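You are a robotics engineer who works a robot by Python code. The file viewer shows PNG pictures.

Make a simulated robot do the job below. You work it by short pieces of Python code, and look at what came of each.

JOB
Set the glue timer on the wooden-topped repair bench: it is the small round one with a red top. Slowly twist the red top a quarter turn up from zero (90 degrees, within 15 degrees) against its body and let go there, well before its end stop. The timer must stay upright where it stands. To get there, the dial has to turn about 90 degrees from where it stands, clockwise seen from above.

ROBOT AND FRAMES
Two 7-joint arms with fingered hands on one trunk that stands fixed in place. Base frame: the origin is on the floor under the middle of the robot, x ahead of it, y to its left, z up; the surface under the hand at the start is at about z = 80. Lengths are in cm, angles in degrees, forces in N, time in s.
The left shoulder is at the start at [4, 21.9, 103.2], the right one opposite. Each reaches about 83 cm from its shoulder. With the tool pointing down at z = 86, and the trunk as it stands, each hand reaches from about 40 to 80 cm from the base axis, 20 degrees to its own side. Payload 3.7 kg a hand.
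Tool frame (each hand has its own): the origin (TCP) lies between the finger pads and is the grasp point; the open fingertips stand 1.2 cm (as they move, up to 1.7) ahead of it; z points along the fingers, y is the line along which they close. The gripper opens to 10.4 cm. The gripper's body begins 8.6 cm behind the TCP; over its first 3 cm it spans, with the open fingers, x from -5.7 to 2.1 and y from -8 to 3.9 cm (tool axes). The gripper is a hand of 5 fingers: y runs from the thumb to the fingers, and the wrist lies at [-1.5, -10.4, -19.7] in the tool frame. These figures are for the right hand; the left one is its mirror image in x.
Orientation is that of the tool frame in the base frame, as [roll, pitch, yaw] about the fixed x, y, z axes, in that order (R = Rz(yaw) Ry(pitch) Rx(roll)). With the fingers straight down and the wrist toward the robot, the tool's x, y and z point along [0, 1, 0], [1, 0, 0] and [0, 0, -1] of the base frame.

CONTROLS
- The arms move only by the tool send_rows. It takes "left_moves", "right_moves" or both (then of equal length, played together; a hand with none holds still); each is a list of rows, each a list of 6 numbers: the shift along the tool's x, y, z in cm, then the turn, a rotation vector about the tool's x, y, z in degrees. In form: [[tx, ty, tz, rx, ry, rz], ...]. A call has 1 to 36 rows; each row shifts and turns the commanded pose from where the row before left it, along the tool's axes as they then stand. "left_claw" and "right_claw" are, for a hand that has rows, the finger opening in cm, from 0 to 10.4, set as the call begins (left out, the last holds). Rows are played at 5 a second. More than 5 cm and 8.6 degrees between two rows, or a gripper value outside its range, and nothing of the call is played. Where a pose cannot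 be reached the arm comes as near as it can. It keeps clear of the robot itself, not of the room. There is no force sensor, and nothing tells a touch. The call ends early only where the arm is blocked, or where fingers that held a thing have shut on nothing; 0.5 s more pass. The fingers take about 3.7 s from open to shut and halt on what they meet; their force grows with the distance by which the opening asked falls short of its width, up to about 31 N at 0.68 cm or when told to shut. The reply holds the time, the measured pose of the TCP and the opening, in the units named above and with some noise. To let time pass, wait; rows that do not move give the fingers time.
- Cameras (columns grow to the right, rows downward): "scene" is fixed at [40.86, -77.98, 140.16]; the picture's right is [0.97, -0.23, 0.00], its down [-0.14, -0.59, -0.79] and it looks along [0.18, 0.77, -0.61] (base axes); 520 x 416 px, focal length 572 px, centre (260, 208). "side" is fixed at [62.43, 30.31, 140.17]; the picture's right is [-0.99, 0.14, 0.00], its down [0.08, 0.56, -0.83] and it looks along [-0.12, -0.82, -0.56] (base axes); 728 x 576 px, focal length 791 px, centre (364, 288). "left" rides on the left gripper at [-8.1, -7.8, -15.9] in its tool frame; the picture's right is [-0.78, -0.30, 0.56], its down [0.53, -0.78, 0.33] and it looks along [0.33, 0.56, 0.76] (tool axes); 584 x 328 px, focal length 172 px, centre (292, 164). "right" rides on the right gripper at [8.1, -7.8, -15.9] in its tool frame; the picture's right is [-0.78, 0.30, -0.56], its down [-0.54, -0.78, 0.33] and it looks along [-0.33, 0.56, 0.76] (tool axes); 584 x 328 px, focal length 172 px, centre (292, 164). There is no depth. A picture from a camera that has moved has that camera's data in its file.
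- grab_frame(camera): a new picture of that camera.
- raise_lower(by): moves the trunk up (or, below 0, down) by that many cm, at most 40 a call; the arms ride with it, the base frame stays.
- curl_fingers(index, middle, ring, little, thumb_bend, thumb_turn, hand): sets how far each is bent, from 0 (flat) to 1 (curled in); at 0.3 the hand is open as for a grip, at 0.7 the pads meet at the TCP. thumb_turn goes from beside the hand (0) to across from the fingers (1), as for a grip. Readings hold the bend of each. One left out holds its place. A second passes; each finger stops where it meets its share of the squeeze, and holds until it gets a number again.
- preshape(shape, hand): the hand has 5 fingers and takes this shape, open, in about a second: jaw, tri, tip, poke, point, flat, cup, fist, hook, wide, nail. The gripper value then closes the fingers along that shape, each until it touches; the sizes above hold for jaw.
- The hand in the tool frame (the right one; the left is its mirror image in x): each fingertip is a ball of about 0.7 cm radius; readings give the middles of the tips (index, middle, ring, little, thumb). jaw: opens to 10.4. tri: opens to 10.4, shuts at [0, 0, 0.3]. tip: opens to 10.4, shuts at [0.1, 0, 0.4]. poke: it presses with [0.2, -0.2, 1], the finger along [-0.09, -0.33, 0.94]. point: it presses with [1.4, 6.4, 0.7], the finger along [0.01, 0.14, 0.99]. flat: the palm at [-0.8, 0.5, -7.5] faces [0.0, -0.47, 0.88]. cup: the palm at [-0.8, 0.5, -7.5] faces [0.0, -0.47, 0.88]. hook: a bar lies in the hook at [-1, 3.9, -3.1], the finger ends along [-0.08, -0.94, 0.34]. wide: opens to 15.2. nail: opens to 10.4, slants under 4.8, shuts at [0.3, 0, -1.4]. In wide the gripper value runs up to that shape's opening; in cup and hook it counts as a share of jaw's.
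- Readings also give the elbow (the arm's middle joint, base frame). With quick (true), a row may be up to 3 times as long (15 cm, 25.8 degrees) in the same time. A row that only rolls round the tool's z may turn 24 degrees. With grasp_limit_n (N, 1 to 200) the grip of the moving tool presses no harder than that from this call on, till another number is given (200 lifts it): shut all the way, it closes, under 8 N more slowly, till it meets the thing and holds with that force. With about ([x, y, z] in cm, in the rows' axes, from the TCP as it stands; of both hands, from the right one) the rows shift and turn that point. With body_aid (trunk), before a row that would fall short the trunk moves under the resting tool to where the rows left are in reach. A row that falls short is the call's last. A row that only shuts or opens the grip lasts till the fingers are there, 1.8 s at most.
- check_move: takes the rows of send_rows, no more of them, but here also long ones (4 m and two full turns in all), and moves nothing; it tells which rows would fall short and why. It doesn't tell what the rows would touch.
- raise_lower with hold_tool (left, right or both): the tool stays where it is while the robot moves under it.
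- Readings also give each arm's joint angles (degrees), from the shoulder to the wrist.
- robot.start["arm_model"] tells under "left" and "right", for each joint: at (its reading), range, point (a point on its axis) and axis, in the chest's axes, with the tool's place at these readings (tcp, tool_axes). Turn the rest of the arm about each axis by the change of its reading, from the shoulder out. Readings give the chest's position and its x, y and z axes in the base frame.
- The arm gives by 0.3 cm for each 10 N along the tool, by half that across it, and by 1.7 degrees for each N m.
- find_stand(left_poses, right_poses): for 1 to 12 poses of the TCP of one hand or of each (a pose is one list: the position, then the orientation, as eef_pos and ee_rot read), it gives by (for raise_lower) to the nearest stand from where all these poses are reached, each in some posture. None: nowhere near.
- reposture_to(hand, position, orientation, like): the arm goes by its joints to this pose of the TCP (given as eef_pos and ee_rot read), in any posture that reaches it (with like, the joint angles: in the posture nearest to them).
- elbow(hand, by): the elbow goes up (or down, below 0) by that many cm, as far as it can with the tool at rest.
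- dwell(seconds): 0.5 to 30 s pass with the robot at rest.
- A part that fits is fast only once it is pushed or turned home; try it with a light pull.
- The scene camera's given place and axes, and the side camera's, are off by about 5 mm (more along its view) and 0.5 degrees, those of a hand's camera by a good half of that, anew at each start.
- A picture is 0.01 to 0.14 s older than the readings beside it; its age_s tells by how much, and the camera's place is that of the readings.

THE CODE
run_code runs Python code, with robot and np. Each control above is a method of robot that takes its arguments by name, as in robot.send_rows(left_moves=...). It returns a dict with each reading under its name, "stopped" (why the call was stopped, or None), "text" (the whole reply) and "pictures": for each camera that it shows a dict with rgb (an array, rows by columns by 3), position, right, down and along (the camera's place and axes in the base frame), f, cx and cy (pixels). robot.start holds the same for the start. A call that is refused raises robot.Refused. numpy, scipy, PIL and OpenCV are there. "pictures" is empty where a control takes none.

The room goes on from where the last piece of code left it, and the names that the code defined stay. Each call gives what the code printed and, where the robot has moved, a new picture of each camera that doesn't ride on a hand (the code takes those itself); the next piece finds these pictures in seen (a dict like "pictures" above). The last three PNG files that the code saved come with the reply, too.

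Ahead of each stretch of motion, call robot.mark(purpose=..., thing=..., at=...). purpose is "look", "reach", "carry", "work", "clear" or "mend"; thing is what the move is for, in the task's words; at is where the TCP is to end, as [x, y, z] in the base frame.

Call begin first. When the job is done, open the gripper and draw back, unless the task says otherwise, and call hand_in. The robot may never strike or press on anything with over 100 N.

Request:
begin()

```text
The code runs in /workdir/runs/start0.
clock: 0.0
left_eef_pos: [54.64, -4.44, 101.64]
left_ee_rot: [-180.0, -0.2, 90.0]
left_finger_gap: 10.36
left_shape: jaw
left_bend: [0.3, 0.3, 0.3, 0.3, 0.3, 0.97]
left_fingertips: [[-0.61, 5.76, 0.28], [1.16, 5.86, 0.37], [2.8, 6.03, 0.0], [4.3, 5.69, -1.87], [-0.01, -5.92, 0.28]]
left_joint angles: [104.4, 5.8, -74.8, 76.2, -115.0, 96.1, -114.0]
left_elbow: [34.66, 23.22, 111.52]
right_eef_pos: [40.21, -43.13, 106.96]
right_ee_rot: [-179.9, -0.1, 90.0]
right_finger_gap: 10.35
right_shape: jaw
right_bend: [0.3, 0.3, 0.3, 0.3, 0.3, 0.97]
right_fingertips: [[0.54, 5.78, 0.33], [-1.07, 5.91, 0.38], [-2.84, 5.88, 0.0], [-4.23, 5.7, -1.93], [-0.02, -5.9, 0.21]]
right_joint angles: [74.3, 68.7, -16.7, 102.0, 76.9, -114.9, 18.9]
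right_elbow: [15.93, -51.69, 101.58]
trunk travel left (down, up): [-26.9, 20.3]
chest position: [0.18, -0.25, 103.09]
chest axes: [[1.0, 0.0, -0.0015], [0.0, 1.0, 0.0021], [0.0015, -0.0021, 1.0]]
at 0 s; pictures: scene, side
```

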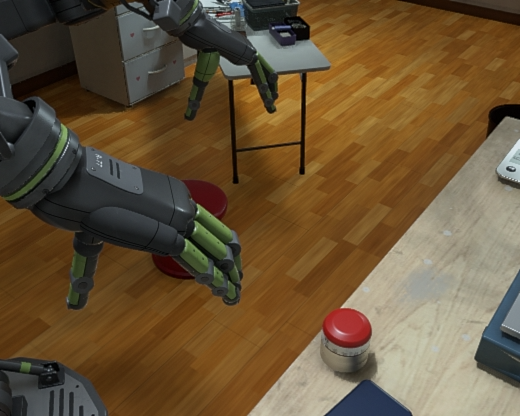

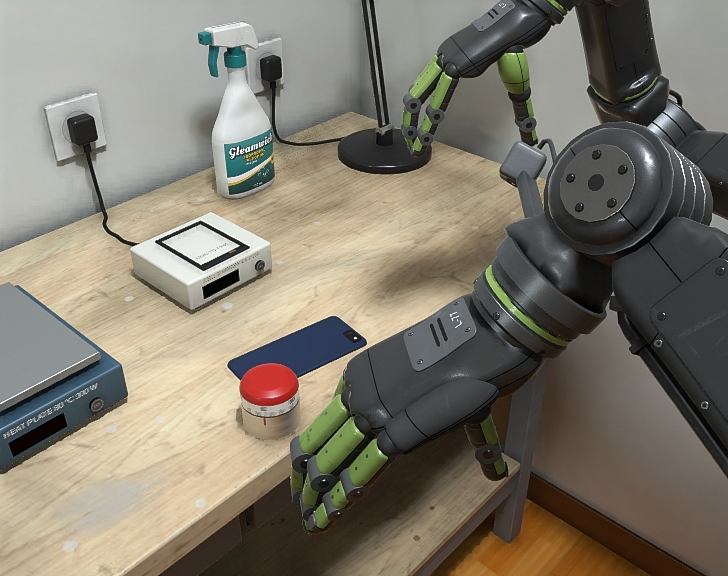

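```python
from PIL import Image
import json
print(robot.start.keys())
print(robot.start['arm_model'])
P=robot.start['pictures']
for k,v in P.items(): print(k,{a:b for a,b in v.items() if a!='rgb'})
def crop(p,box,s,name):
    im=Image.fromarray(np.asarray(p['rgb']).astype(np.uint8)).crop(box)
    im=im.resize((im.width*s,im.height*s),Image.BICUBIC); im.save(name)
crop(P['scene'],(300,290,400,390),9,'a.png')
crop(P['side'],(220,350,320,450),9,'b.png')
```

```text
dict_keys(['stopped', 'text', 'clock', 'left_eef_pos', 'left_ee_rot', 'left_finger_gap', 'left_shape', 'left_bend', 'left_fingertips', 'left_joint angles', 'left_elbow', 'right_eef_pos', 'right_ee_rot', 'right_finger_gap', 'right_shape', 'right_bend', 'right_fingertips', 'right_joint angles', 'right_elbow', 'trunk travel left (down, up)', 'chest position', 'chest axes', 'pictures', 'arm_model'])
{'left': {'at': [104.38, 5.81, -74.84, 76.18, -115.02, 96.07, -113.96], 'range': [[-66.0, 170.0], [-23.0, 147.0], [-147.0, 147.0], [2.0, 144.0], [-164.0, 164.0], [-115.0, 115.0], [-172.0, 172.0]], 'point': [[3.84, 15.28, 0.03], [3.84, 22.14, 0.02], [13.01, 23.1, 2.38], [34.46, 23.44, 8.45], [38.74, 15.6, 11.9], [43.88, -2.47, 18.49], [47.2, -2.49, 14.11]], 'axis': [[0.0, -1.0, 0.0021], [-0.2498, 0.0021, 0.9683], [-0.9633, -0.1018, -0.2483], [0.2668, -0.2622, -0.9274], [-0.2585, 0.9076, -0.3309], [0.7285, 0.4081, 0.5502], [-0.6035, 0.0024, 0.7973]], 'slides': [False, False, False, False, False, False, False], 'tcp': [54.37, -4.03, -1.2], 'tool_axes': [[-0.0003, 1.0, -0.0033], [1.0, 0.0003, 0.0022], [0.0022, -0.0033, -1.0]]}, 'right': {'at': [74.34, 68.75, -16.66, 101.95, 76.85, -114.85, 18.88], 'range': [[-66.0, 170.0], [-23.0, 147.0], [-147.0, 147.0], [2.0, 144.0], [-164.0, 164.0], [-115.0, 115.0], [-172.0, 172.0]], 'point':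 [[3.84, -14.84, 0.1], [3.84, -21.69, 0.11], [7.16, -30.56, -0.8], [15.95, -51.05, -1.21], [20.88, -50.05, 6.94], [29.46, -44.15, 23.91], [32.78, -44.16, 19.53]], 'axis': [[0.0, -1.0, 0.0021], [-0.2684, -0.0021, -0.9633], [0.3492, -0.9322, -0.0953], [-0.7832, -0.3461, 0.5165], [0.431, 0.2965, 0.8522], [0.2582, -0.9455, 0.1984], [0.6034, -0.0025, -0.7974]], 'slides': [False, False, False, False, False, False, False], 'tcp': [39.95, -42.71, 4.2], 'tool_axes': [[-0.0002, 1.0, -0.0033], [1.0, 0.0002, 0.002], [0.002, -0.0033, -1.0]]}}
scene {'position': array([ 40.86, -77.98, 140.16]), 'right': array([ 0.9727, -0.232 ,  0.    ]), 'down': array([-0.1414, -0.5929, -0.7928]), 'along': array([ 0.1839,  0.7711, -0.6095]), 'f': 571.5, 'cx': 260.0, 'cy': 208.0, 'age_s': 0.078}
right {'position': array([ 32.52, -35.01, 122.86]), 'right': array([ 0.2981, -0.7764,  0.5553]), 'down': array([-0.7762, -0.5357, -0.3324]), 'along': array([ 0.5555, -0.3319, -0.7624]), 'f': 171.6, 'cx': 292.0, 'cy': 164.0, 'age_s': 0.074}
left {'position': array([ 46.91, -12.56, 117.68]), 'right': array([-0.2957, -0.7764, -0.5564]), 'down': array([-0.7774,  0.5341, -0.3322]), 'along': array([ 0.5551,  0.3344, -0.7616]), 'f': 171.6, 'cx': 292.0, 'cy': 164.0, 'age_s': 0.066}
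side {'position': array([ 62.43,  30.31, 140.17]), 'right': array([-0.9896,  0.1439,  0.    ]), 'down': array([ 0.0807,  0.555 , -0.828 ]), 'along': array([-0.1191, -0.8193, -0.5608]), 'f': 791.3, 'cx': 364.0, 'cy': 288.0, 'age_s': 0.086}
at 0 s; pictures: a.png, b.png
```

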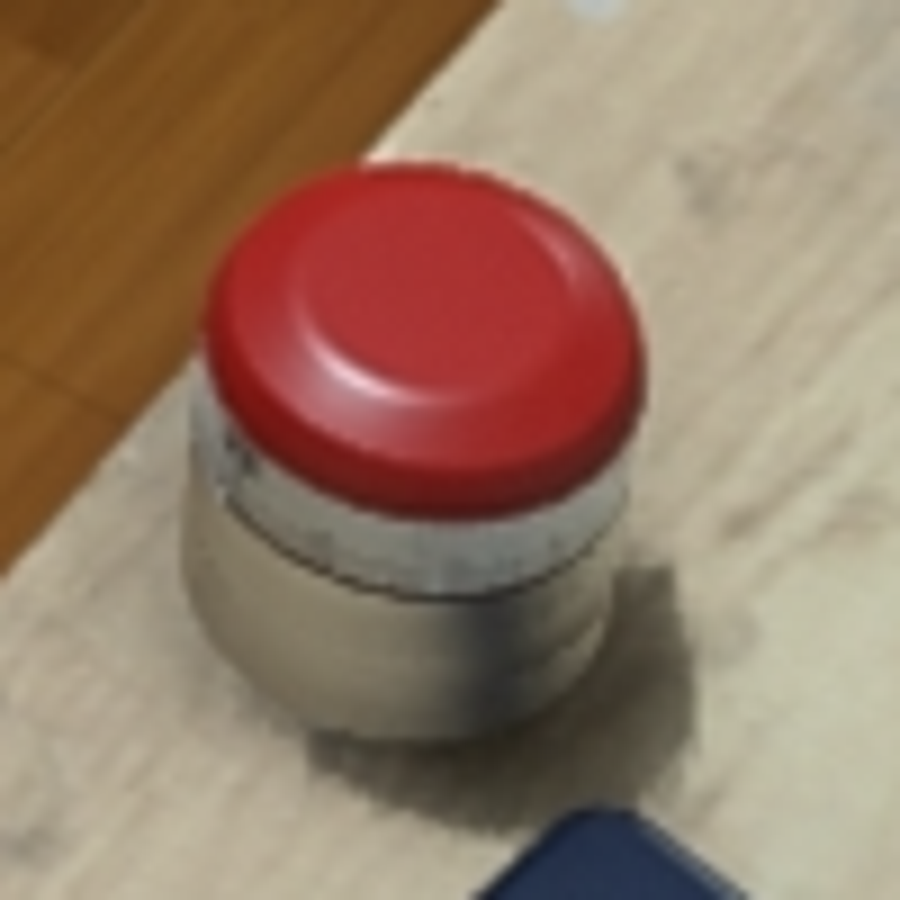

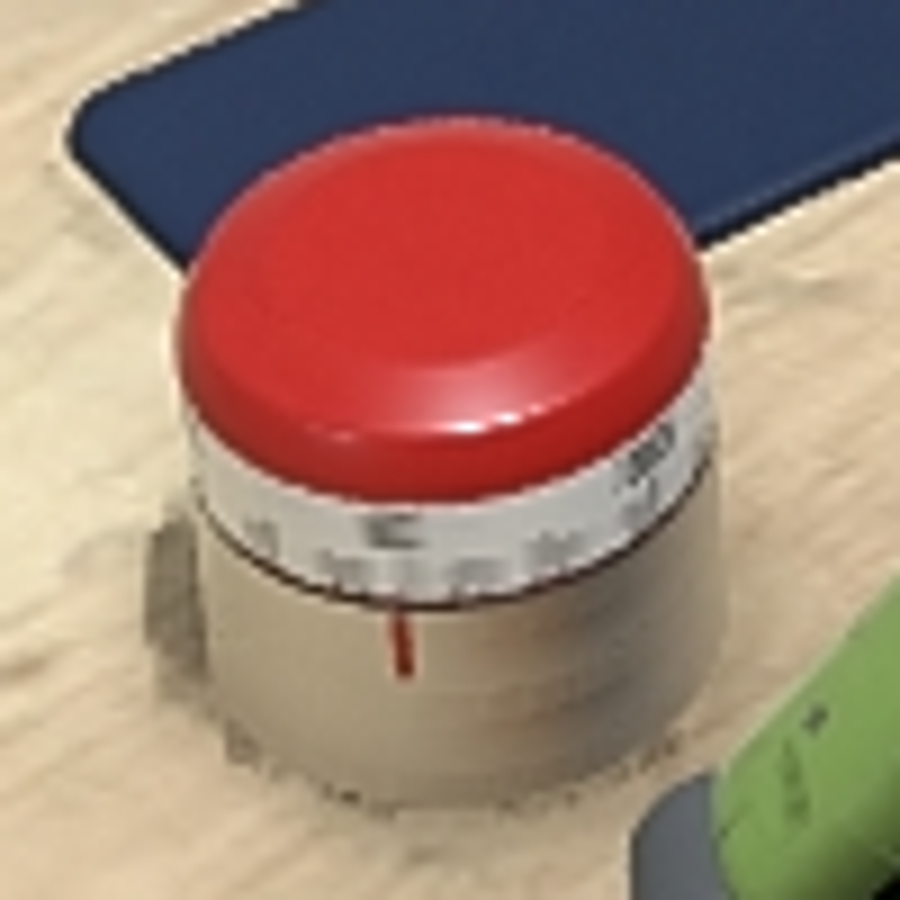

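```python
def ray(p,u,v):
    d=p['along']+p['right']*(u-p['cx'])/p['f']+p['down']*(v-p['cy'])/p['f']
    return np.array(p['position']),d/np.linalg.norm(d)
def tri(rs):
    A=np.zeros((3,3));b=np.zeros(3)
    for o,d in rs:
        M=np.eye(3)-np.outer(d,d);A+=M;b+=M@o
    x=np.linalg.solve(A,b)
    return x,[np.linalg.norm(np.cross(x-o,d)) for o,d in rs]
def proj(p,X):
    X=np.atleast_2d(X)-p['position']
    z=X@p['along']
    return np.stack([p['cx']+p['f']*(X@p['right'])/z,p['cy']+p['f']*(X@p['down'])/z],-1)
def onz(p,u,v,z):
    o,d=ray(p,u,v);return o+d*(z-o[2])/d[2]
print(tri([ray(P['scene'],300+437/9,290+293/9),ray(P['side'],220+445/9,350+258/9)]))
print('phone corner',tri([ray(P['scene'],300+600/9,290+808/9),ray(P['side'],220+70/9,350+130/9)]))
for k in ['left','right']:
    crop(P[k],(0,0,584,328),2,k+'.png')
crop(P['side'],(0,0,728,576),2,'side.png')
```

```text
(array([ 62.91027215, -34.09516381,  85.44397488]), [np.float64(0.230356881227667), np.float64(0.23035688122764825)])
phone corner (array([ 65.48038222, -40.24988153,  82.05810394]), [np.float64(2.3595973198011793), np.float64(2.3595973198011757)])
at 0 s; pictures: left.png, right.png, side.png
```

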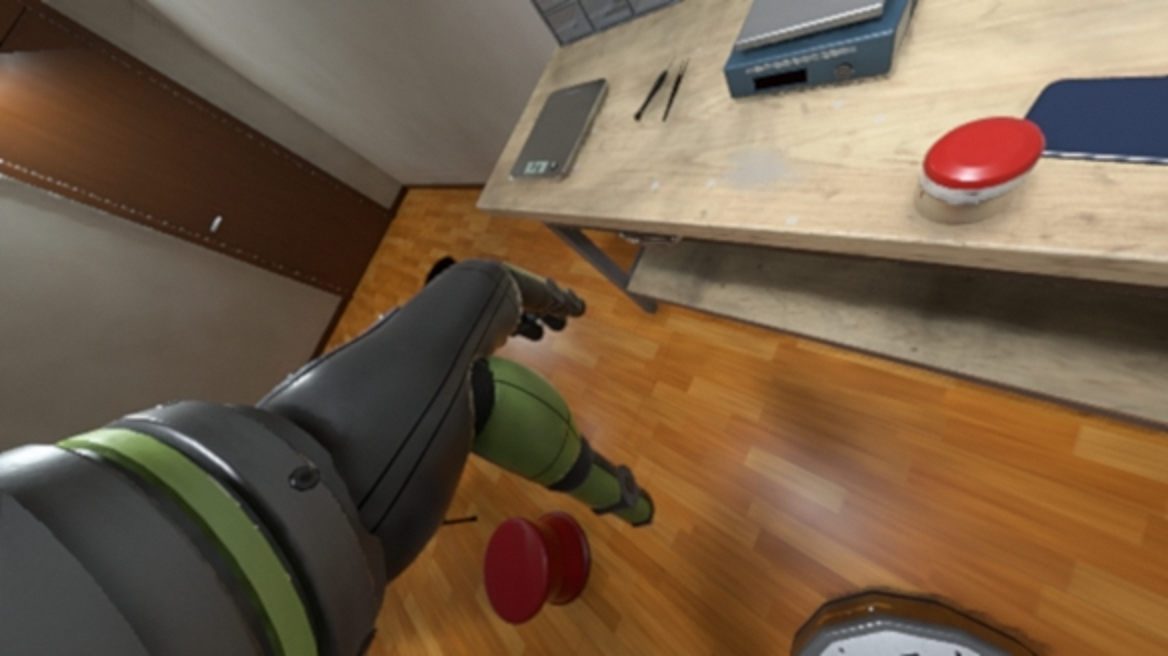

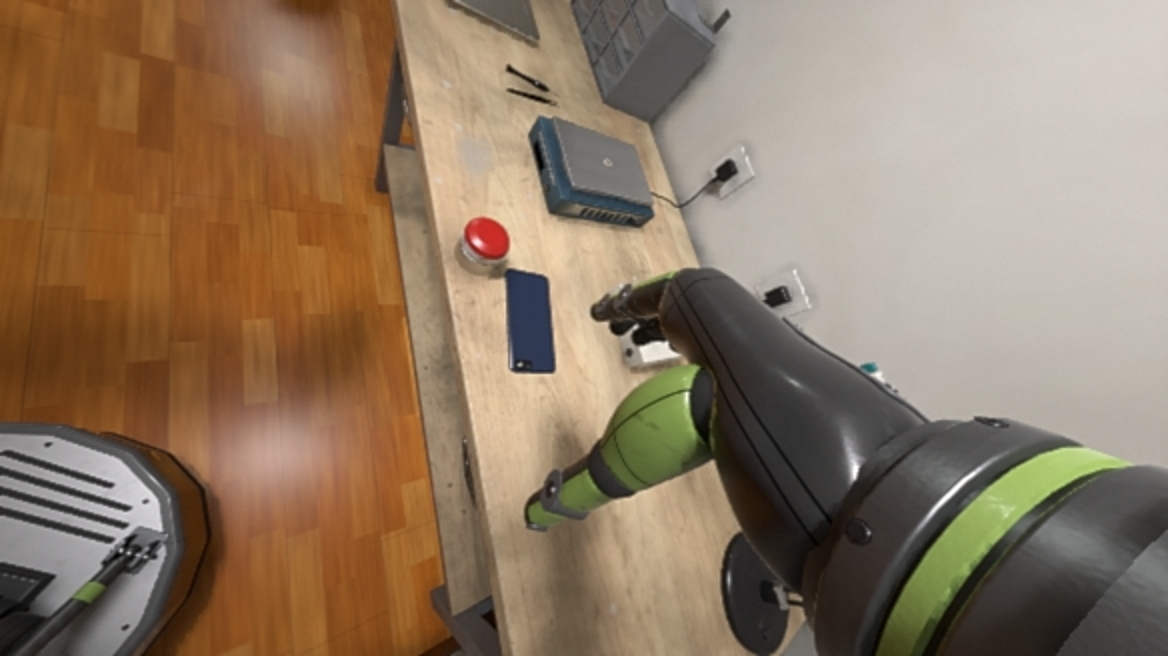

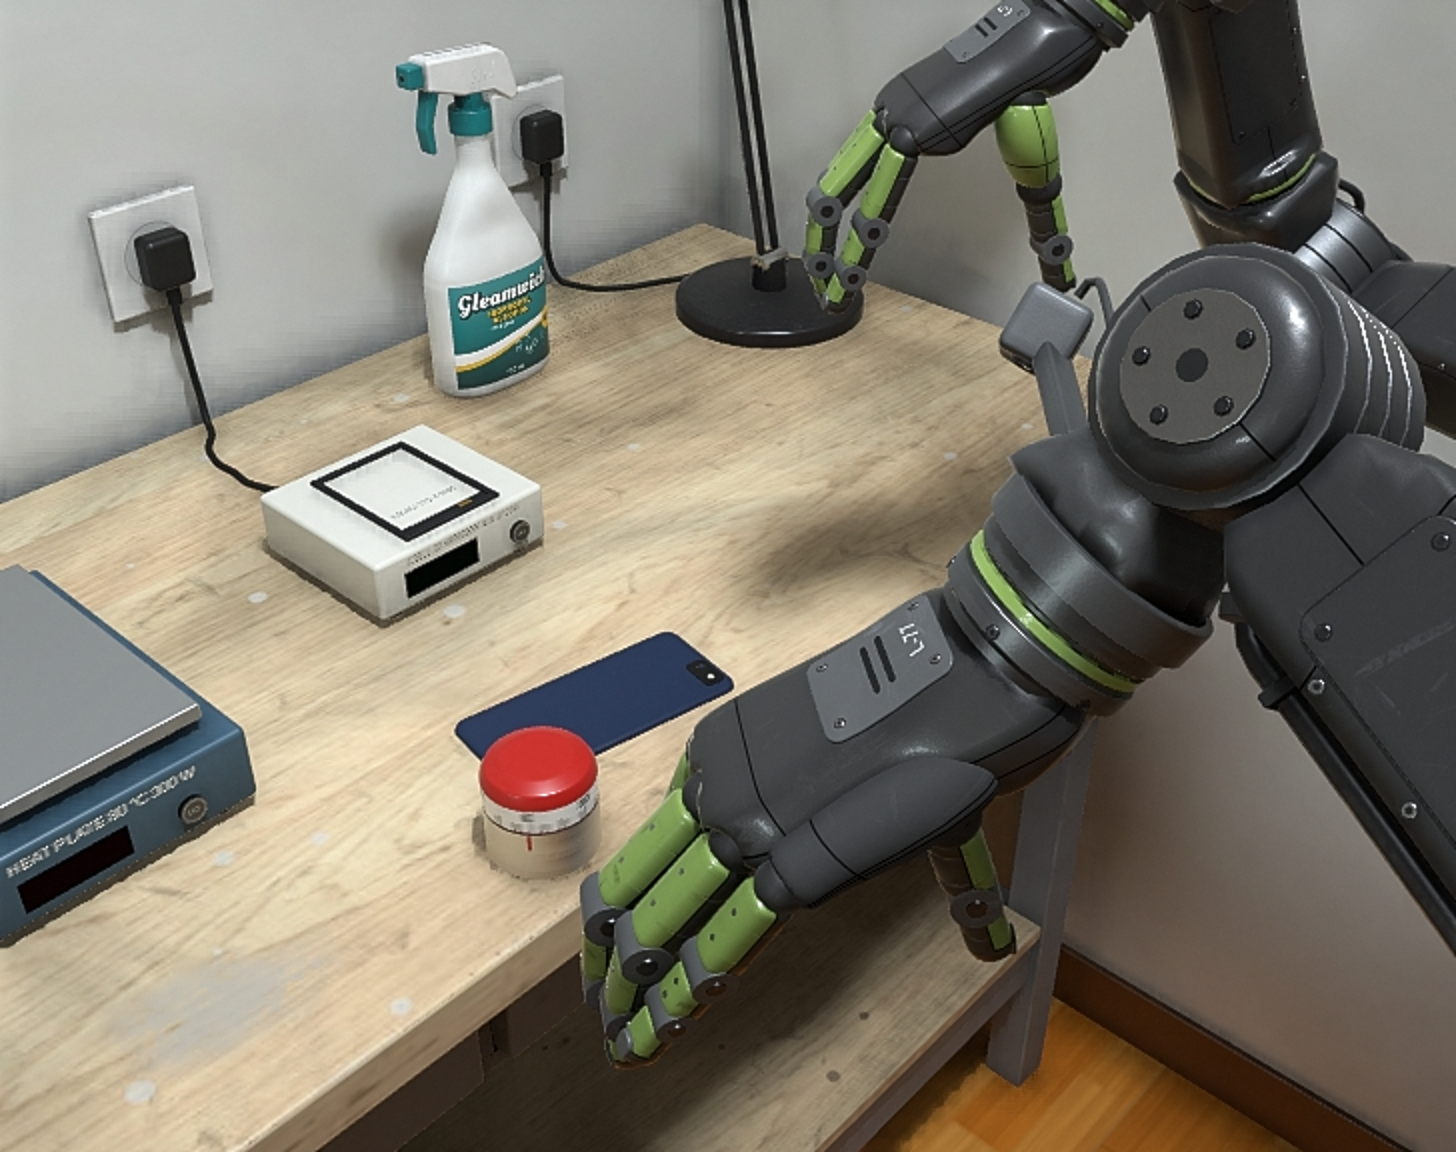

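```python
def avg(cam,n=8):
    fs=[]
    for i in range(n):
        r=robot.grab_frame(camera=cam); p=r['pictures'][cam]; fs.append(np.asarray(p['rgb']).astype(float))
    p=dict(p); p['rgb']=np.mean(fs,0); return p
A0={c:avg(c,6) for c in ['scene','side','left','right']}
r=robot.grab_frame(camera='side'); print(r['text'])
crop(A0['side'],(220,350,320,450),10,'b.png')
crop(A0['left'],(445,40,545,120),10,'l.png')
crop(A0['right'],(215,95,285,165),14,'r.png')
```

```text
taken
at 0 s; pictures: b.png, l.png, r.png
```

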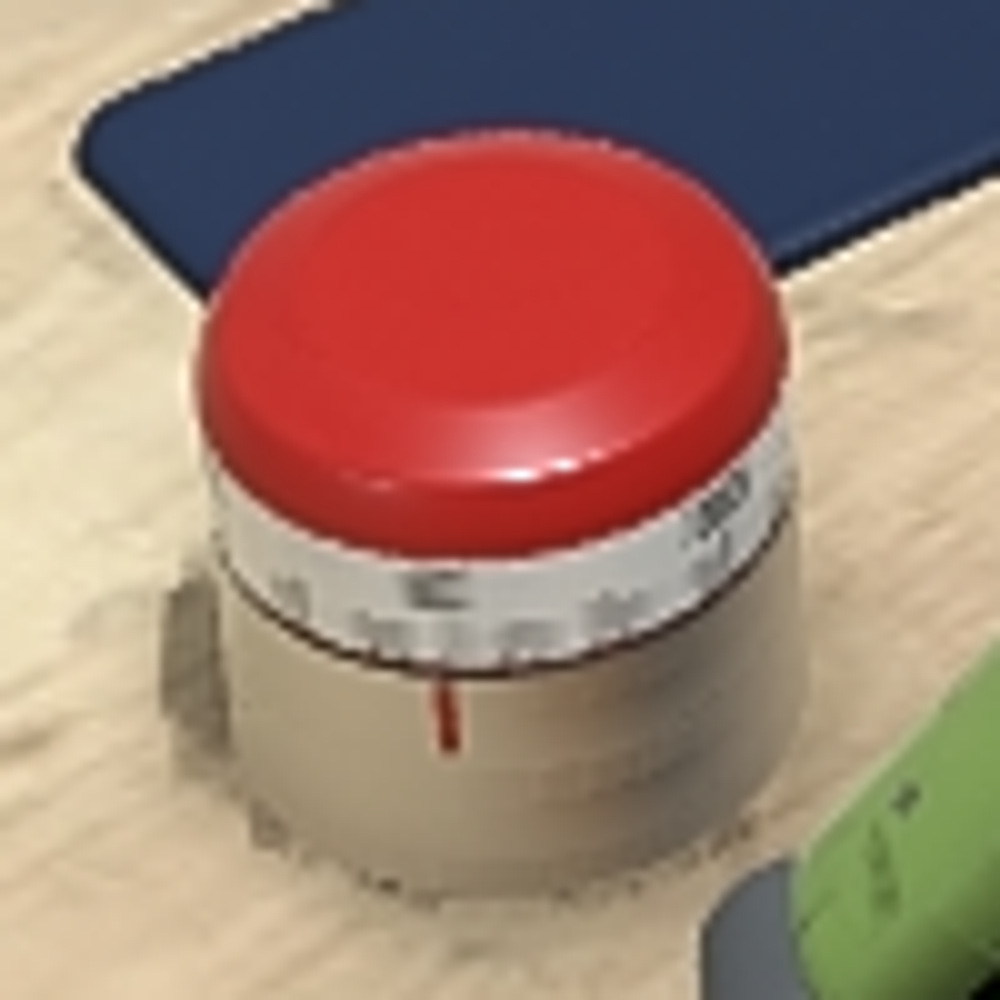

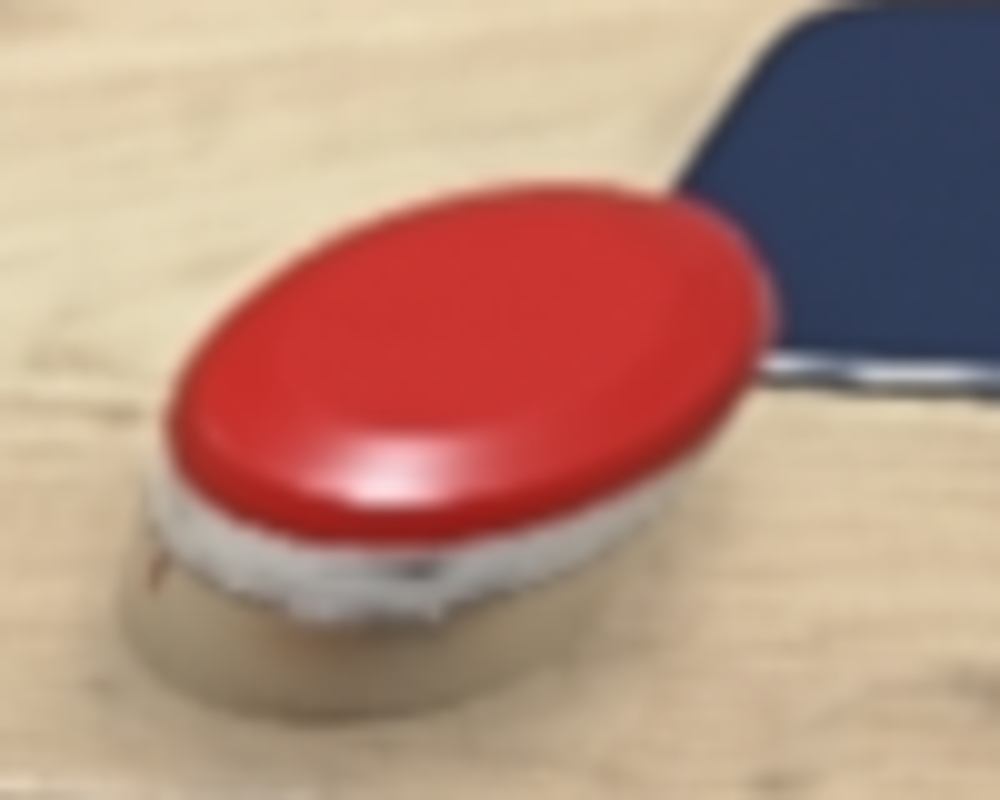

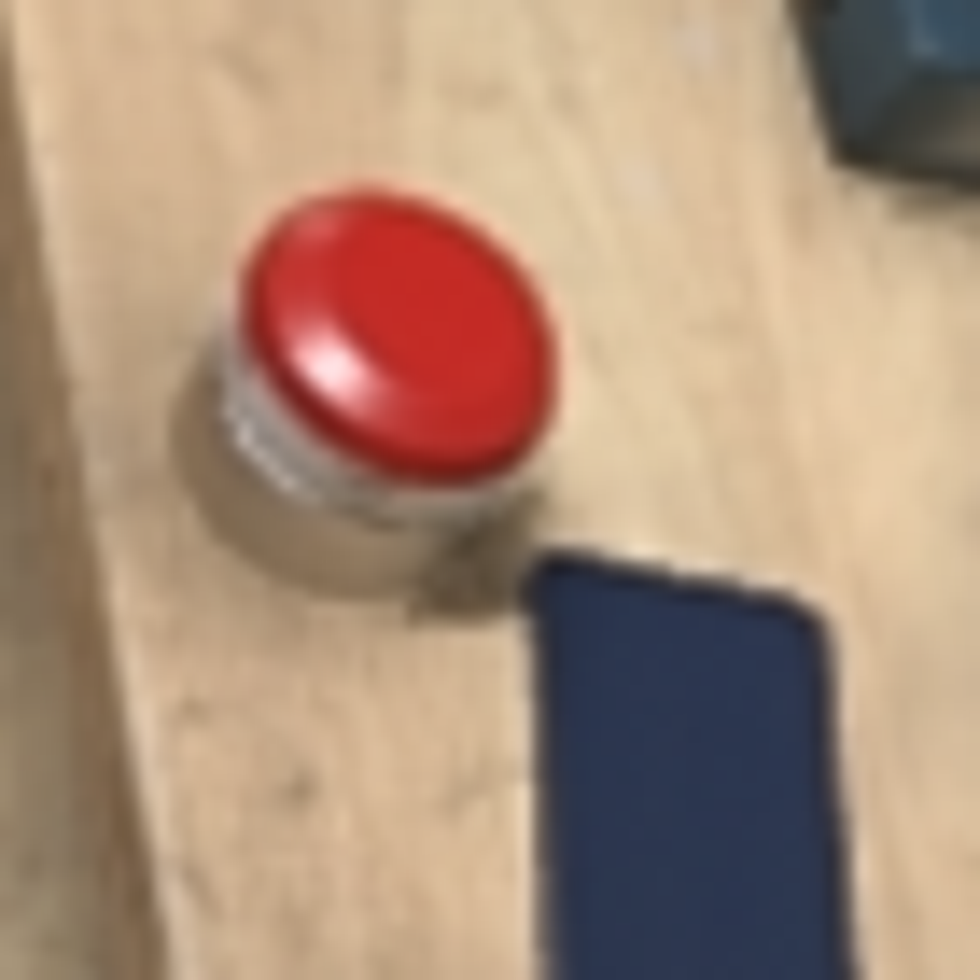

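```python
from scipy.optimize import least_squares
def U(box,s,pts): return [(box[0]+x/s,box[1]+y/s) for x,y in pts]
obs={
'side':{'red':U((220,350),10,[(205,425),(260,495),(350,542),(470,560),(600,542),(700,495),(770,420)]),
 'seam':U((220,350),10,[(225,563),(290,625),(380,662),(480,673),(600,655),(700,605),(770,535)]),
 'base':U((220,350),10,[(260,815),(330,862),(420,890),(500,897),(620,880),(720,835),(790,750)]),
 'top':U((220,350),10,[(480,405),(580,390),(660,340),(380,390)])},
'scene':{'red':U((300,290),9,[(215,390),(270,460),(350,505),(440,522),(540,505),(610,460)]),
 'seam':U((300,290),9,[(225,495),(280,550),(360,587),(450,600),(540,580),(600,535)]),
 'base':U((300,290),9,[(190,600),(240,675),(320,725),(420,742),(520,722),(590,665)]),
 'top':U((300,290),9,[(400,392),(340,360),(315,310),(560,265),(520,215)])},
'left':{'red':U((445,40),10,[(175,460),(250,525),(380,550),(520,535),(650,475),(740,400)]),
 'seam':U((445,40),10,[(180,555),(250,605),(350,625),(470,612),(580,570)]),
 'base':U((445,40),10,[(125,630),(190,695),(310,720),(440,705),(550,660)])},
'right':{'red':U((215,95),14,[(250,345),(290,415),(360,465),(440,487),(510,465)]),
 'base':U((215,95),14,[(172,440),(205,520),(280,580),(360,600)])}}
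def onzv(p,pts,z): return np.array([onz(p,u,v,z) for u,v in pts])
cams=list(obs)
def res(q):
    c=q[:2]; zs=dict(base=q[2],seam=q[3],red=q[4],top=q[5]); rs=dict(base=q[6],seam=q[7],red=q[8],top=q[9]); out=[]
    for i,k in enumerate(cams):
        off=q[10+2*i:12+2*i]; p=A0[k]
        D=np.linalg.norm(p['position']-np.array([63,-34,83]))
        for n,pts in obs[k].items():
            X=onzv(p,np.array(pts)+off,zs[n]); out+=list((np.linalg.norm(X[:,:2]-c,axis=1)-rs[n])/0.05)
        sig=np.hypot(0.4/D,0.007)*p['f']*(0.6 if k in('left','right') else 1)*(1.6 if k=='left' else 1)
        out+=list(off/sig)
    return out
s=least_squares(res,[63,-34,80,83,84,85.4,3.2,3.1,3.1,2]+[0]*8)
print(s.x.round(2),s.cost)
print(np.sqrt(np.diag(np.linalg.inv(s.jac.T@s.jac))).round(2))
z0=s.x[2]
print('edge scene',onzv(A0['scene'],[(247,416),(340,307),(505,117)],z0))
print('edge side',onzv(A0['side'],[(105,576),(290,450)],z0))
print('edge right',onzv(A0['right'],[(200,20),(216.5,95),(227,165),(254,320)],z0))
print('phone',onzv(A0['right'],[(252.5,134),(274.5,138),(277.5,186),(255,186)],z0+.7))
print('phone',onzv(A0['side'],[(226,364),(334,314),(369,342)],z0+.7))
print('heat plate',onzv(A0['side'],[(128,398),(0,472)],z0), onzv(A0['right'],[(274,106),(320,113)],z0))
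print('white',onzv(A0['side'],[(192,311),(271,270),(133,277)],z0))
print('bottle,lamp',onzv(A0['side'],[(245,188),(385,155)],z0))
```

```text
[ 62.86 -34.17  79.95  83.23  84.71  85.79   3.1    3.18   3.07   1.91
   2.95  -2.49   2.25  -1.66  -2.1    2.51  -0.1    2.13] 52.04549070050194
[0.18 0.18 0.29 0.29 0.27 0.28 0.04 0.04 0.03 0.02 1.69 1.68 1.57 2.26
 1.09 1.01 0.65 0.7 ]
edge scene [[ 48.25638876 -40.39223152  79.94573508]
 [ 64.69030885 -26.70863367  79.94573508]
 [118.53636022  17.46946379  79.94573508]]
edge side [[ 78.78795635 -16.10054649  79.94573508]
 [ 61.60254729 -28.99236208  79.94573508]]
edge right [[ 90.0393977   -5.68050275  79.94573508]
 [ 68.71935159 -23.94540295  79.94573508]
 [ 51.80742049 -36.81215305  79.94573508]
 [ 24.70906099 -58.38942049  79.94573508]]
phone [[ 64.10448533 -38.03001732  80.64573508]
 [ 67.81662477 -44.43159921  80.64573508]
 [ 53.86642774 -51.60828887  80.64573508]
 [ 50.40142976 -45.65426798  80.64573508]]
phone [[ 68.12224638 -43.22940765  80.64573508]
 [ 54.43981714 -51.33458743  80.64573508]
 [ 50.87373084 -44.9521489   80.64573508]]
heat plate [[ 79.11525194 -39.64100416  79.94573508]
 [ 90.80069314 -30.16265806  79.94573508]] [[ 80.17733051 -39.21451193  79.94573508]
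 [ 95.04359745 -57.4312464   79.94573508]]
white [[ 72.55707484 -55.61377269  79.94573508]
 [ 61.91551754 -64.0144927   79.94573508]
 [ 80.92267167 -64.9698972   79.94573508]]
bottle,lamp [[ 65.00750469 -89.9740398   79.94573508]
 [ 39.72953776 -99.49447696  79.94573508]]
at 0 s; pictures: none, as the robot has not moved
```

```python
from scipy.spatial.transform import Rotation as Ro, Slerp
def Rdown(h): return Ro.from_euler('xyz',[180,0,90+h],degrees=True)
def pose(r,hand='right'): return np.array(r[hand+'_eef_pos']),Ro.from_euler('xyz',r[hand+'_ee_rot'],degrees=True)
def rows_from(p0,R0,poses):
    rows=[]
    for p,R in poses:
        rows.append([float(x) for x in list(R0.inv().apply(p-p0))+list((R0.inv()*R).as_rotvec(degrees=True))]); p0,R0=p,R
    return rows
def ease(n): 
    t=np.arange(1,n+1)/n; return t*t*(3-2*t)
def bez(ctrl,R0,R1,n):
    sl=Slerp([0,1],Ro.concatenate([R0,R1])); out=[]
    for t in ease(n):
        c=[np.array(x,float) for x in ctrl]
        while len(c)>1: c=[a*(1-t)+b*t for a,b in zip(c[:-1],c[1:])]
        out.append((c[0],sl(min(t,1))))
    return out
C=np.array([62.86,-34.17])
p0,R0=pose(robot.start)
for h in [0,10,20,30,40]:
    ps=bez([p0,[*C,100],[*C,89]],R0,Rdown(h),14)+[(np.array([*C,85.1]),Rdown(h))]+[(np.array([*C,85.1]),Rdown(h-a)) for a in range(8,113,8)]
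    r=robot.check_move(right_moves=rows_from(p0,R0,ps)); print(h,r['text'])
print(r.keys())
```

```text
0 every row is in reach
right fingertips at the last pose, as now bent (base frame): [[61.2, -39.7, 85.0], [59.6, -39.2, 84.9], [58.0, -38.6, 85.3], [56.7, -37.8, 87.2], [65.1, -28.7, 85.1]]
10 every row is in reach
right fingertips at the last pose, as now bent (base frame): [[62.2, -39.9, 85.0], [60.6, -39.7, 84.9], [58.9, -39.3, 85.3], [57.5, -38.8, 87.2], [64.1, -28.4, 85.1]]
20 every row is in reach
right fingertips at the last pose, as now bent (base frame): [[63.3, -39.9, 85.0], [61.6, -40.0, 84.9], [59.9, -39.9, 85.3], [58.4, -39.7, 87.2], [63.1, -28.2, 85.1]]
30 every row is in reach
right fingertips at the last pose, as now bent (base frame): [[64.3, -39.8, 85.0], [62.6, -40.1, 84.9], [60.9, -40.4, 85.3], [59.4, -40.4, 87.2], [62.0, -28.3, 85.0]]
40 every row is in reach
right fingertips at the last pose, as now bent (base frame): [[65.2, -39.5, 85.0], [63.6, -40.1, 84.9], [62.0, -40.6, 85.3], [60.5, -40.9, 87.2], [61.0, -28.5, 85.0]]
dict_keys(['stopped', 'text', 'every row is in reach', 'right fingertips at the last pose, as now bent (base frame)', 'pictures'])
at 0 s; pictures: scene, side
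```

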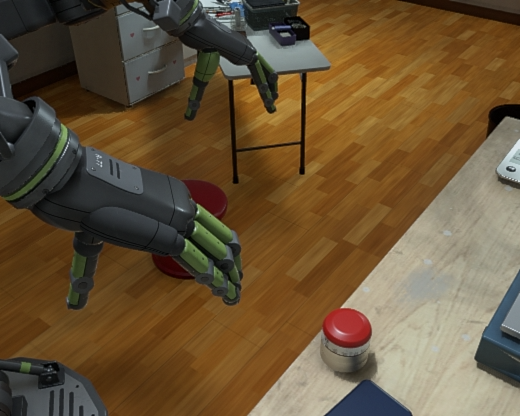

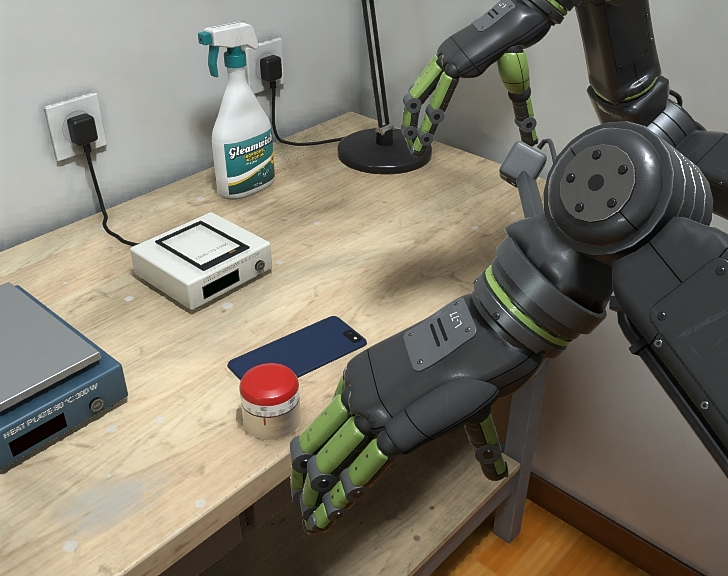

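```python
def Rside(h,tilt,roll=0):
    z=np.array([np.cos(np.radians(h))*np.cos(np.radians(tilt)),np.sin(np.radians(h))*np.cos(np.radians(tilt)),-np.sin(np.radians(tilt))])
    y=np.array([-np.sin(np.radians(h)),np.cos(np.radians(h)),0]); x=np.cross(y,z)
    return Ro.from_matrix(np.stack([x,y,z],1))*Ro.from_euler('z',roll,degrees=True)
for h in [-80,-70,-50]:
  for tilt in [0,20,40]:
    e=Rside(h,tilt).as_euler('xyz',degrees=True)
    r=robot.find_stand(left_poses=[[*map(float,C),82.,*map(float,e)]]); print(h,tilt,r['text'])
```

```text
-80 0 by: None
-80 20 by: None
-80 40 by: None
-70 0 by: None
-70 20 by: None
-70 40 by: None
-50 0 by: None
-50 20 by: None
-50 40 by: None
at 0 s; pictures: scene, side
```

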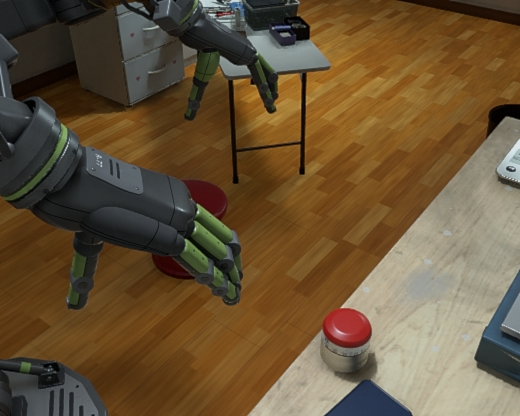

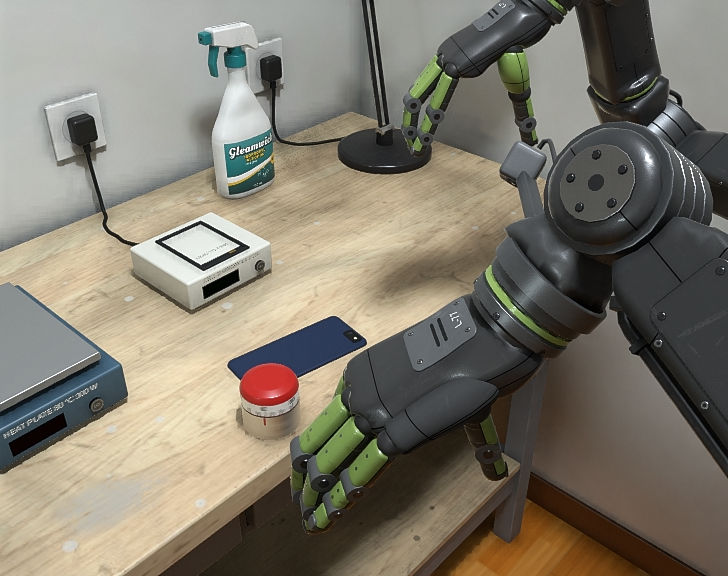

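```python
H0=20
robot.mark(purpose='reach',thing='red top of the glue timer',at=[62.9,-34.2,85.2])
r=robot.preshape(shape='tri',hand='right'); print(r['text'])
p0,R0=pose(r)
tgt=np.array([*C,88.5])+Rdown(H0).apply([0.12,0,0])
ps=bez([p0,[tgt[0],tgt[1],100],tgt],R0,Rdown(H0),16)
rows=rows_from(p0,R0,ps); print(np.linalg.norm(np.array(rows)[:,:3],axis=1).round(1))
r=robot.send_rows(right_moves=rows,right_claw=8.6); print(r['text'])
cmd=ps[-1]
A1={c:avg(c,4) for c in ['scene','side','left','right']}
crop(A1['right'],(0,0,584,328),2,'r.png')
crop(A1['left'],(384,0,584,140),5,'l.png')
```

```text
clock: 0.9
left_eef_pos: [54.68, -4.43, 101.63]
left_ee_rot: [-180.0, -0.2, 90.0]
left_finger_gap: 10.36
left_shape: jaw
left_bend: [0.3, 0.3, 0.3, 0.3, 0.3, 0.97]
left_fingertips: [[-0.61, 5.76, 0.28], [1.16, 5.86, 0.37], [2.8, 6.03, 0.0], [4.3, 5.69, -1.87], [-0.01, -5.92, 0.28]]
left_joint angles: [104.4, 5.8, -74.9, 76.0, -115.0, 96.1, -114.1]
left_elbow: [34.66, 23.22, 111.52]
right_eef_pos: [40.25, -43.13, 106.91]
right_ee_rot: [-179.9, -0.1, 90.0]
right_finger_gap: 10.23
right_shape: tri
right_bend: [0.31, 0.3, 0.92, 0.92, 0.3, 0.97]
right_fingertips: [[0.81, 5.78, 0.29], [-0.9, 5.92, 0.37], [-2.47, -0.71, -5.05], [-3.62, -0.93, -5.55], [-0.02, -5.9, 0.21]]
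right_joint angles: [74.3, 68.7, -16.7, 101.9, 76.8, -114.8, 18.9]
right_elbow: [15.93, -51.69, 101.58]
trunk travel left (down, up): [-26.9, 20.3]
chest position: [0.19, -0.25, 103.09]
chest axes: [[1.0, 0.0, -0.0015], [0.0, 1.0, 0.0022], [0.0015, -0.0022, 1.0]]
[0.6 1.6 2.3 2.9 3.2 3.3 3.2 3.  2.7 2.4 2.1 1.8 1.5 1.1 0.7 0.3]
clock: 5.0
left_eef_pos: [54.67, -4.42, 101.63]
left_ee_rot: [-180.0, -0.2, 90.0]
left_finger_gap: 10.36
left_shape: jaw
left_bend: [0.3, 0.3, 0.3, 0.3, 0.3, 0.97]
left_fingertips: [[-0.61, 5.76, 0.28], [1.16, 5.86, 0.37], [2.8, 6.03, 0.0], [4.3, 5.69, -1.87], [-0.01, -5.92, 0.28]]
left_joint angles: [104.5, 5.7, -74.8, 76.1, -114.9, 96.2, -114.0]
left_elbow: [34.49, 23.14, 111.76]
right_eef_pos: [62.84, -33.92, 88.72]
right_ee_rot: [-180.0, 0.1, 110.0]
right_finger_gap: 8.59
right_shape: tri
right_bend: [0.37, 0.37, 0.95, 0.96, 0.37, 0.98]
right_fingertips: [[0.85, 5.01, 0.39], [-0.91, 5.1, 0.47], [-2.43, -0.7, -5.51], [-3.6, -0.83, -6.26], [-0.03, -5.14, 0.24]]
right_joint angles: [70.7, 44.3, -41.7, 69.8, 66.8, -79.0, -6.3]
right_elbow: [26.66, -43.07, 96.83]
right joints allow a turn about the tool's z of: [120.0, -50.0]
trunk travel left (down, up): [-26.9, 20.3]
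chest position: [0.28, -0.14, 102.93]
chest axes: [[1.0, 0.0, -0.0024], [0.0, 1.0, 0.0017], [0.0024, -0.0017, 1.0]]
at 5 s; pictures: scene, side, r.png, l.png
```

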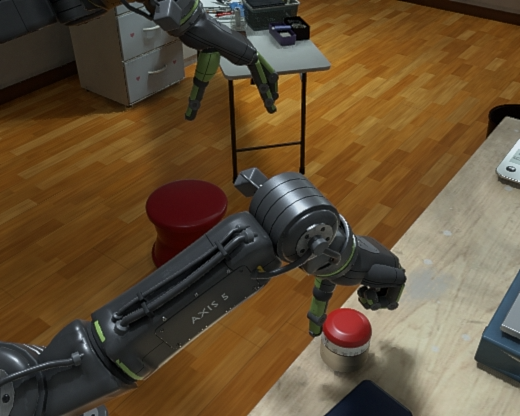

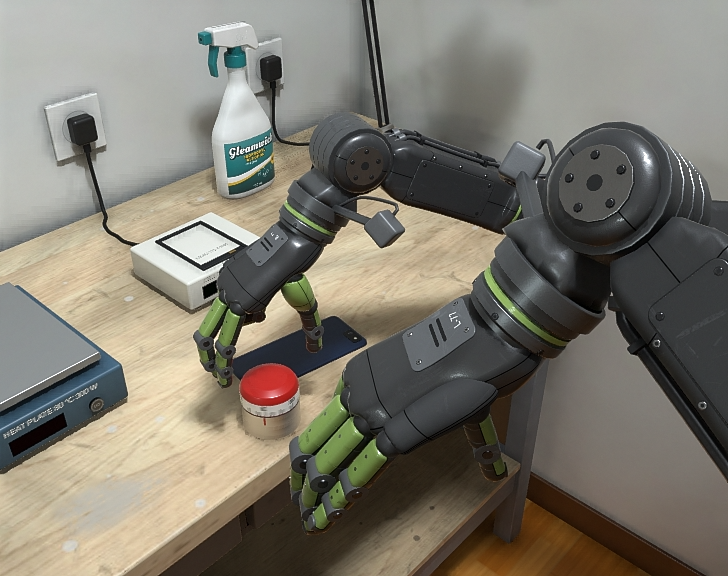

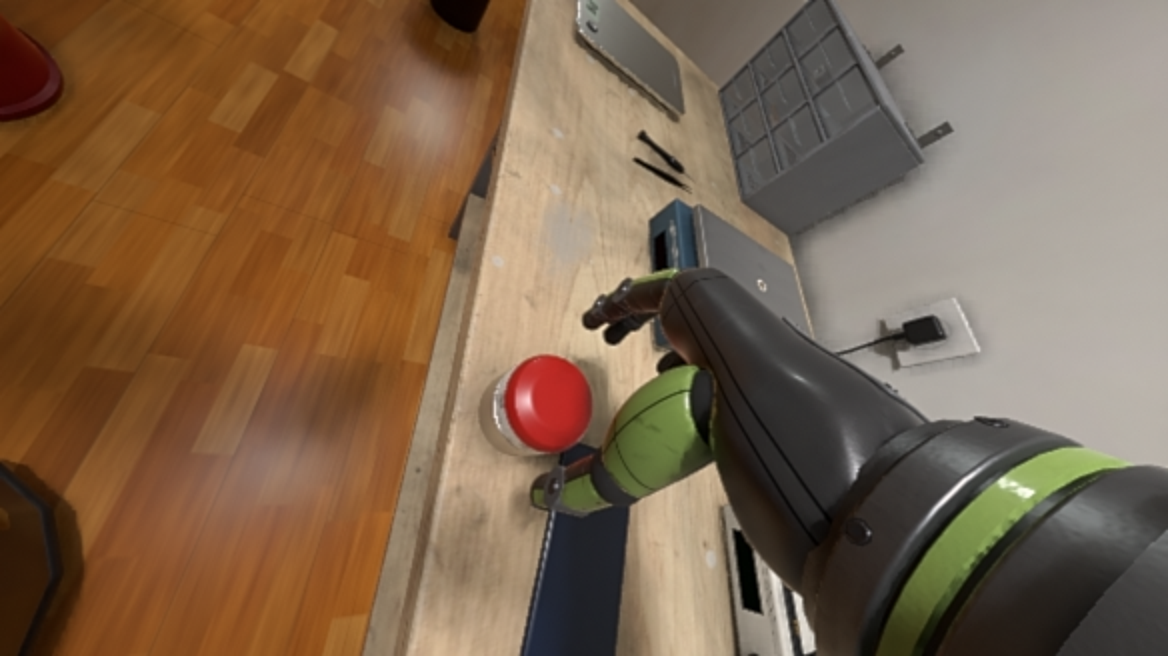

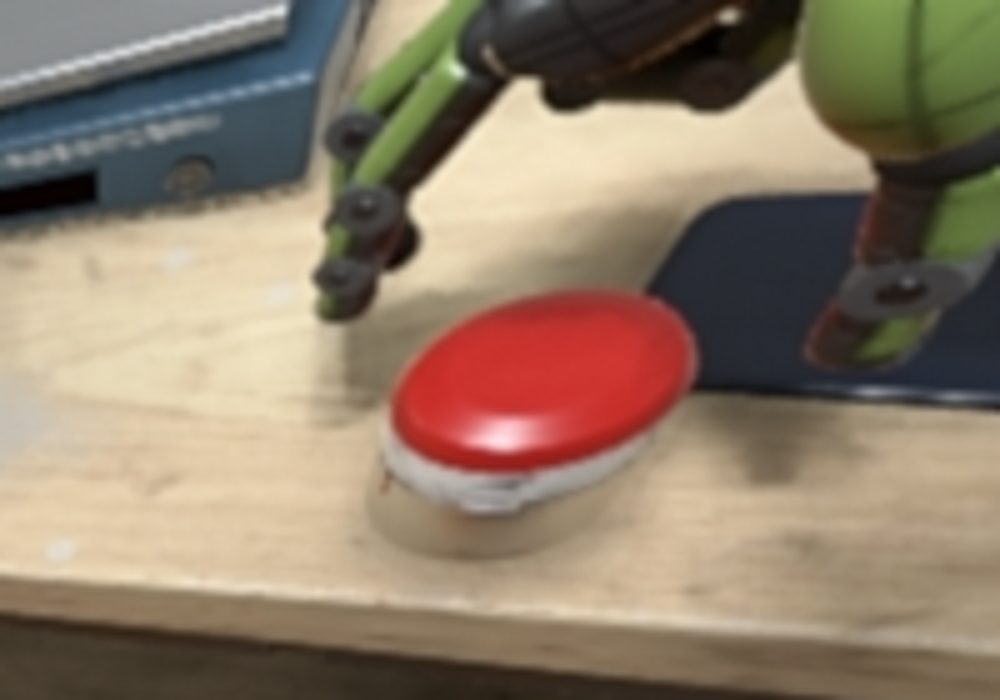

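```python
from PIL import ImageDraw
def tipsW(r):
    p,R=pose(r); return p+R.apply(np.array(r['right_fingertips']))
def over(p,box,s,name,r=None,circ=(),c=None):
    im=Image.fromarray(np.asarray(p['rgb']).astype(np.uint8)).crop(box); im=im.resize((im.width*s,im.height*s),Image.BICUBIC); d=ImageDraw.Draw(im)
    if r is not None:
        for X in tipsW(r)[[0,1,4]]:
            uv=(proj(p,X)[0]-box[:2])*s; rad=0.7*p['f']/((X-p['position'])@p['along'])*s
            d.ellipse([uv[0]-rad,uv[1]-rad,uv[0]+rad,uv[1]+rad],outline='cyan')
    c=C if c is None else c
    for z,rad in circ:
        a=np.radians(np.arange(0,360,6)); X=np.stack([c[0]+rad*np.cos(a),c[1]+rad*np.sin(a),z+0*a],1)
        for uv in (proj(p,X)-box[:2])*s: d.ellipse([uv[0]-1.5,uv[1]-1.5,uv[0]+1.5,uv[1]+1.5],fill='yellow')
    im.save(name)
circ=[(79.95,3.1),(83.23,3.15),(84.71,3.1),(85.79,1.9)]
r1=r
over(A1['right'],(230,135,340,270),8,'r.png',r,circ)
over(A1['side'],(195,310,345,450),7,'b.png',r,circ)
over(A1['scene'],(295,275,415,385),8,'a.png',r,circ)
```

```text
at 5 s; pictures: r.png, b.png, a.png
```

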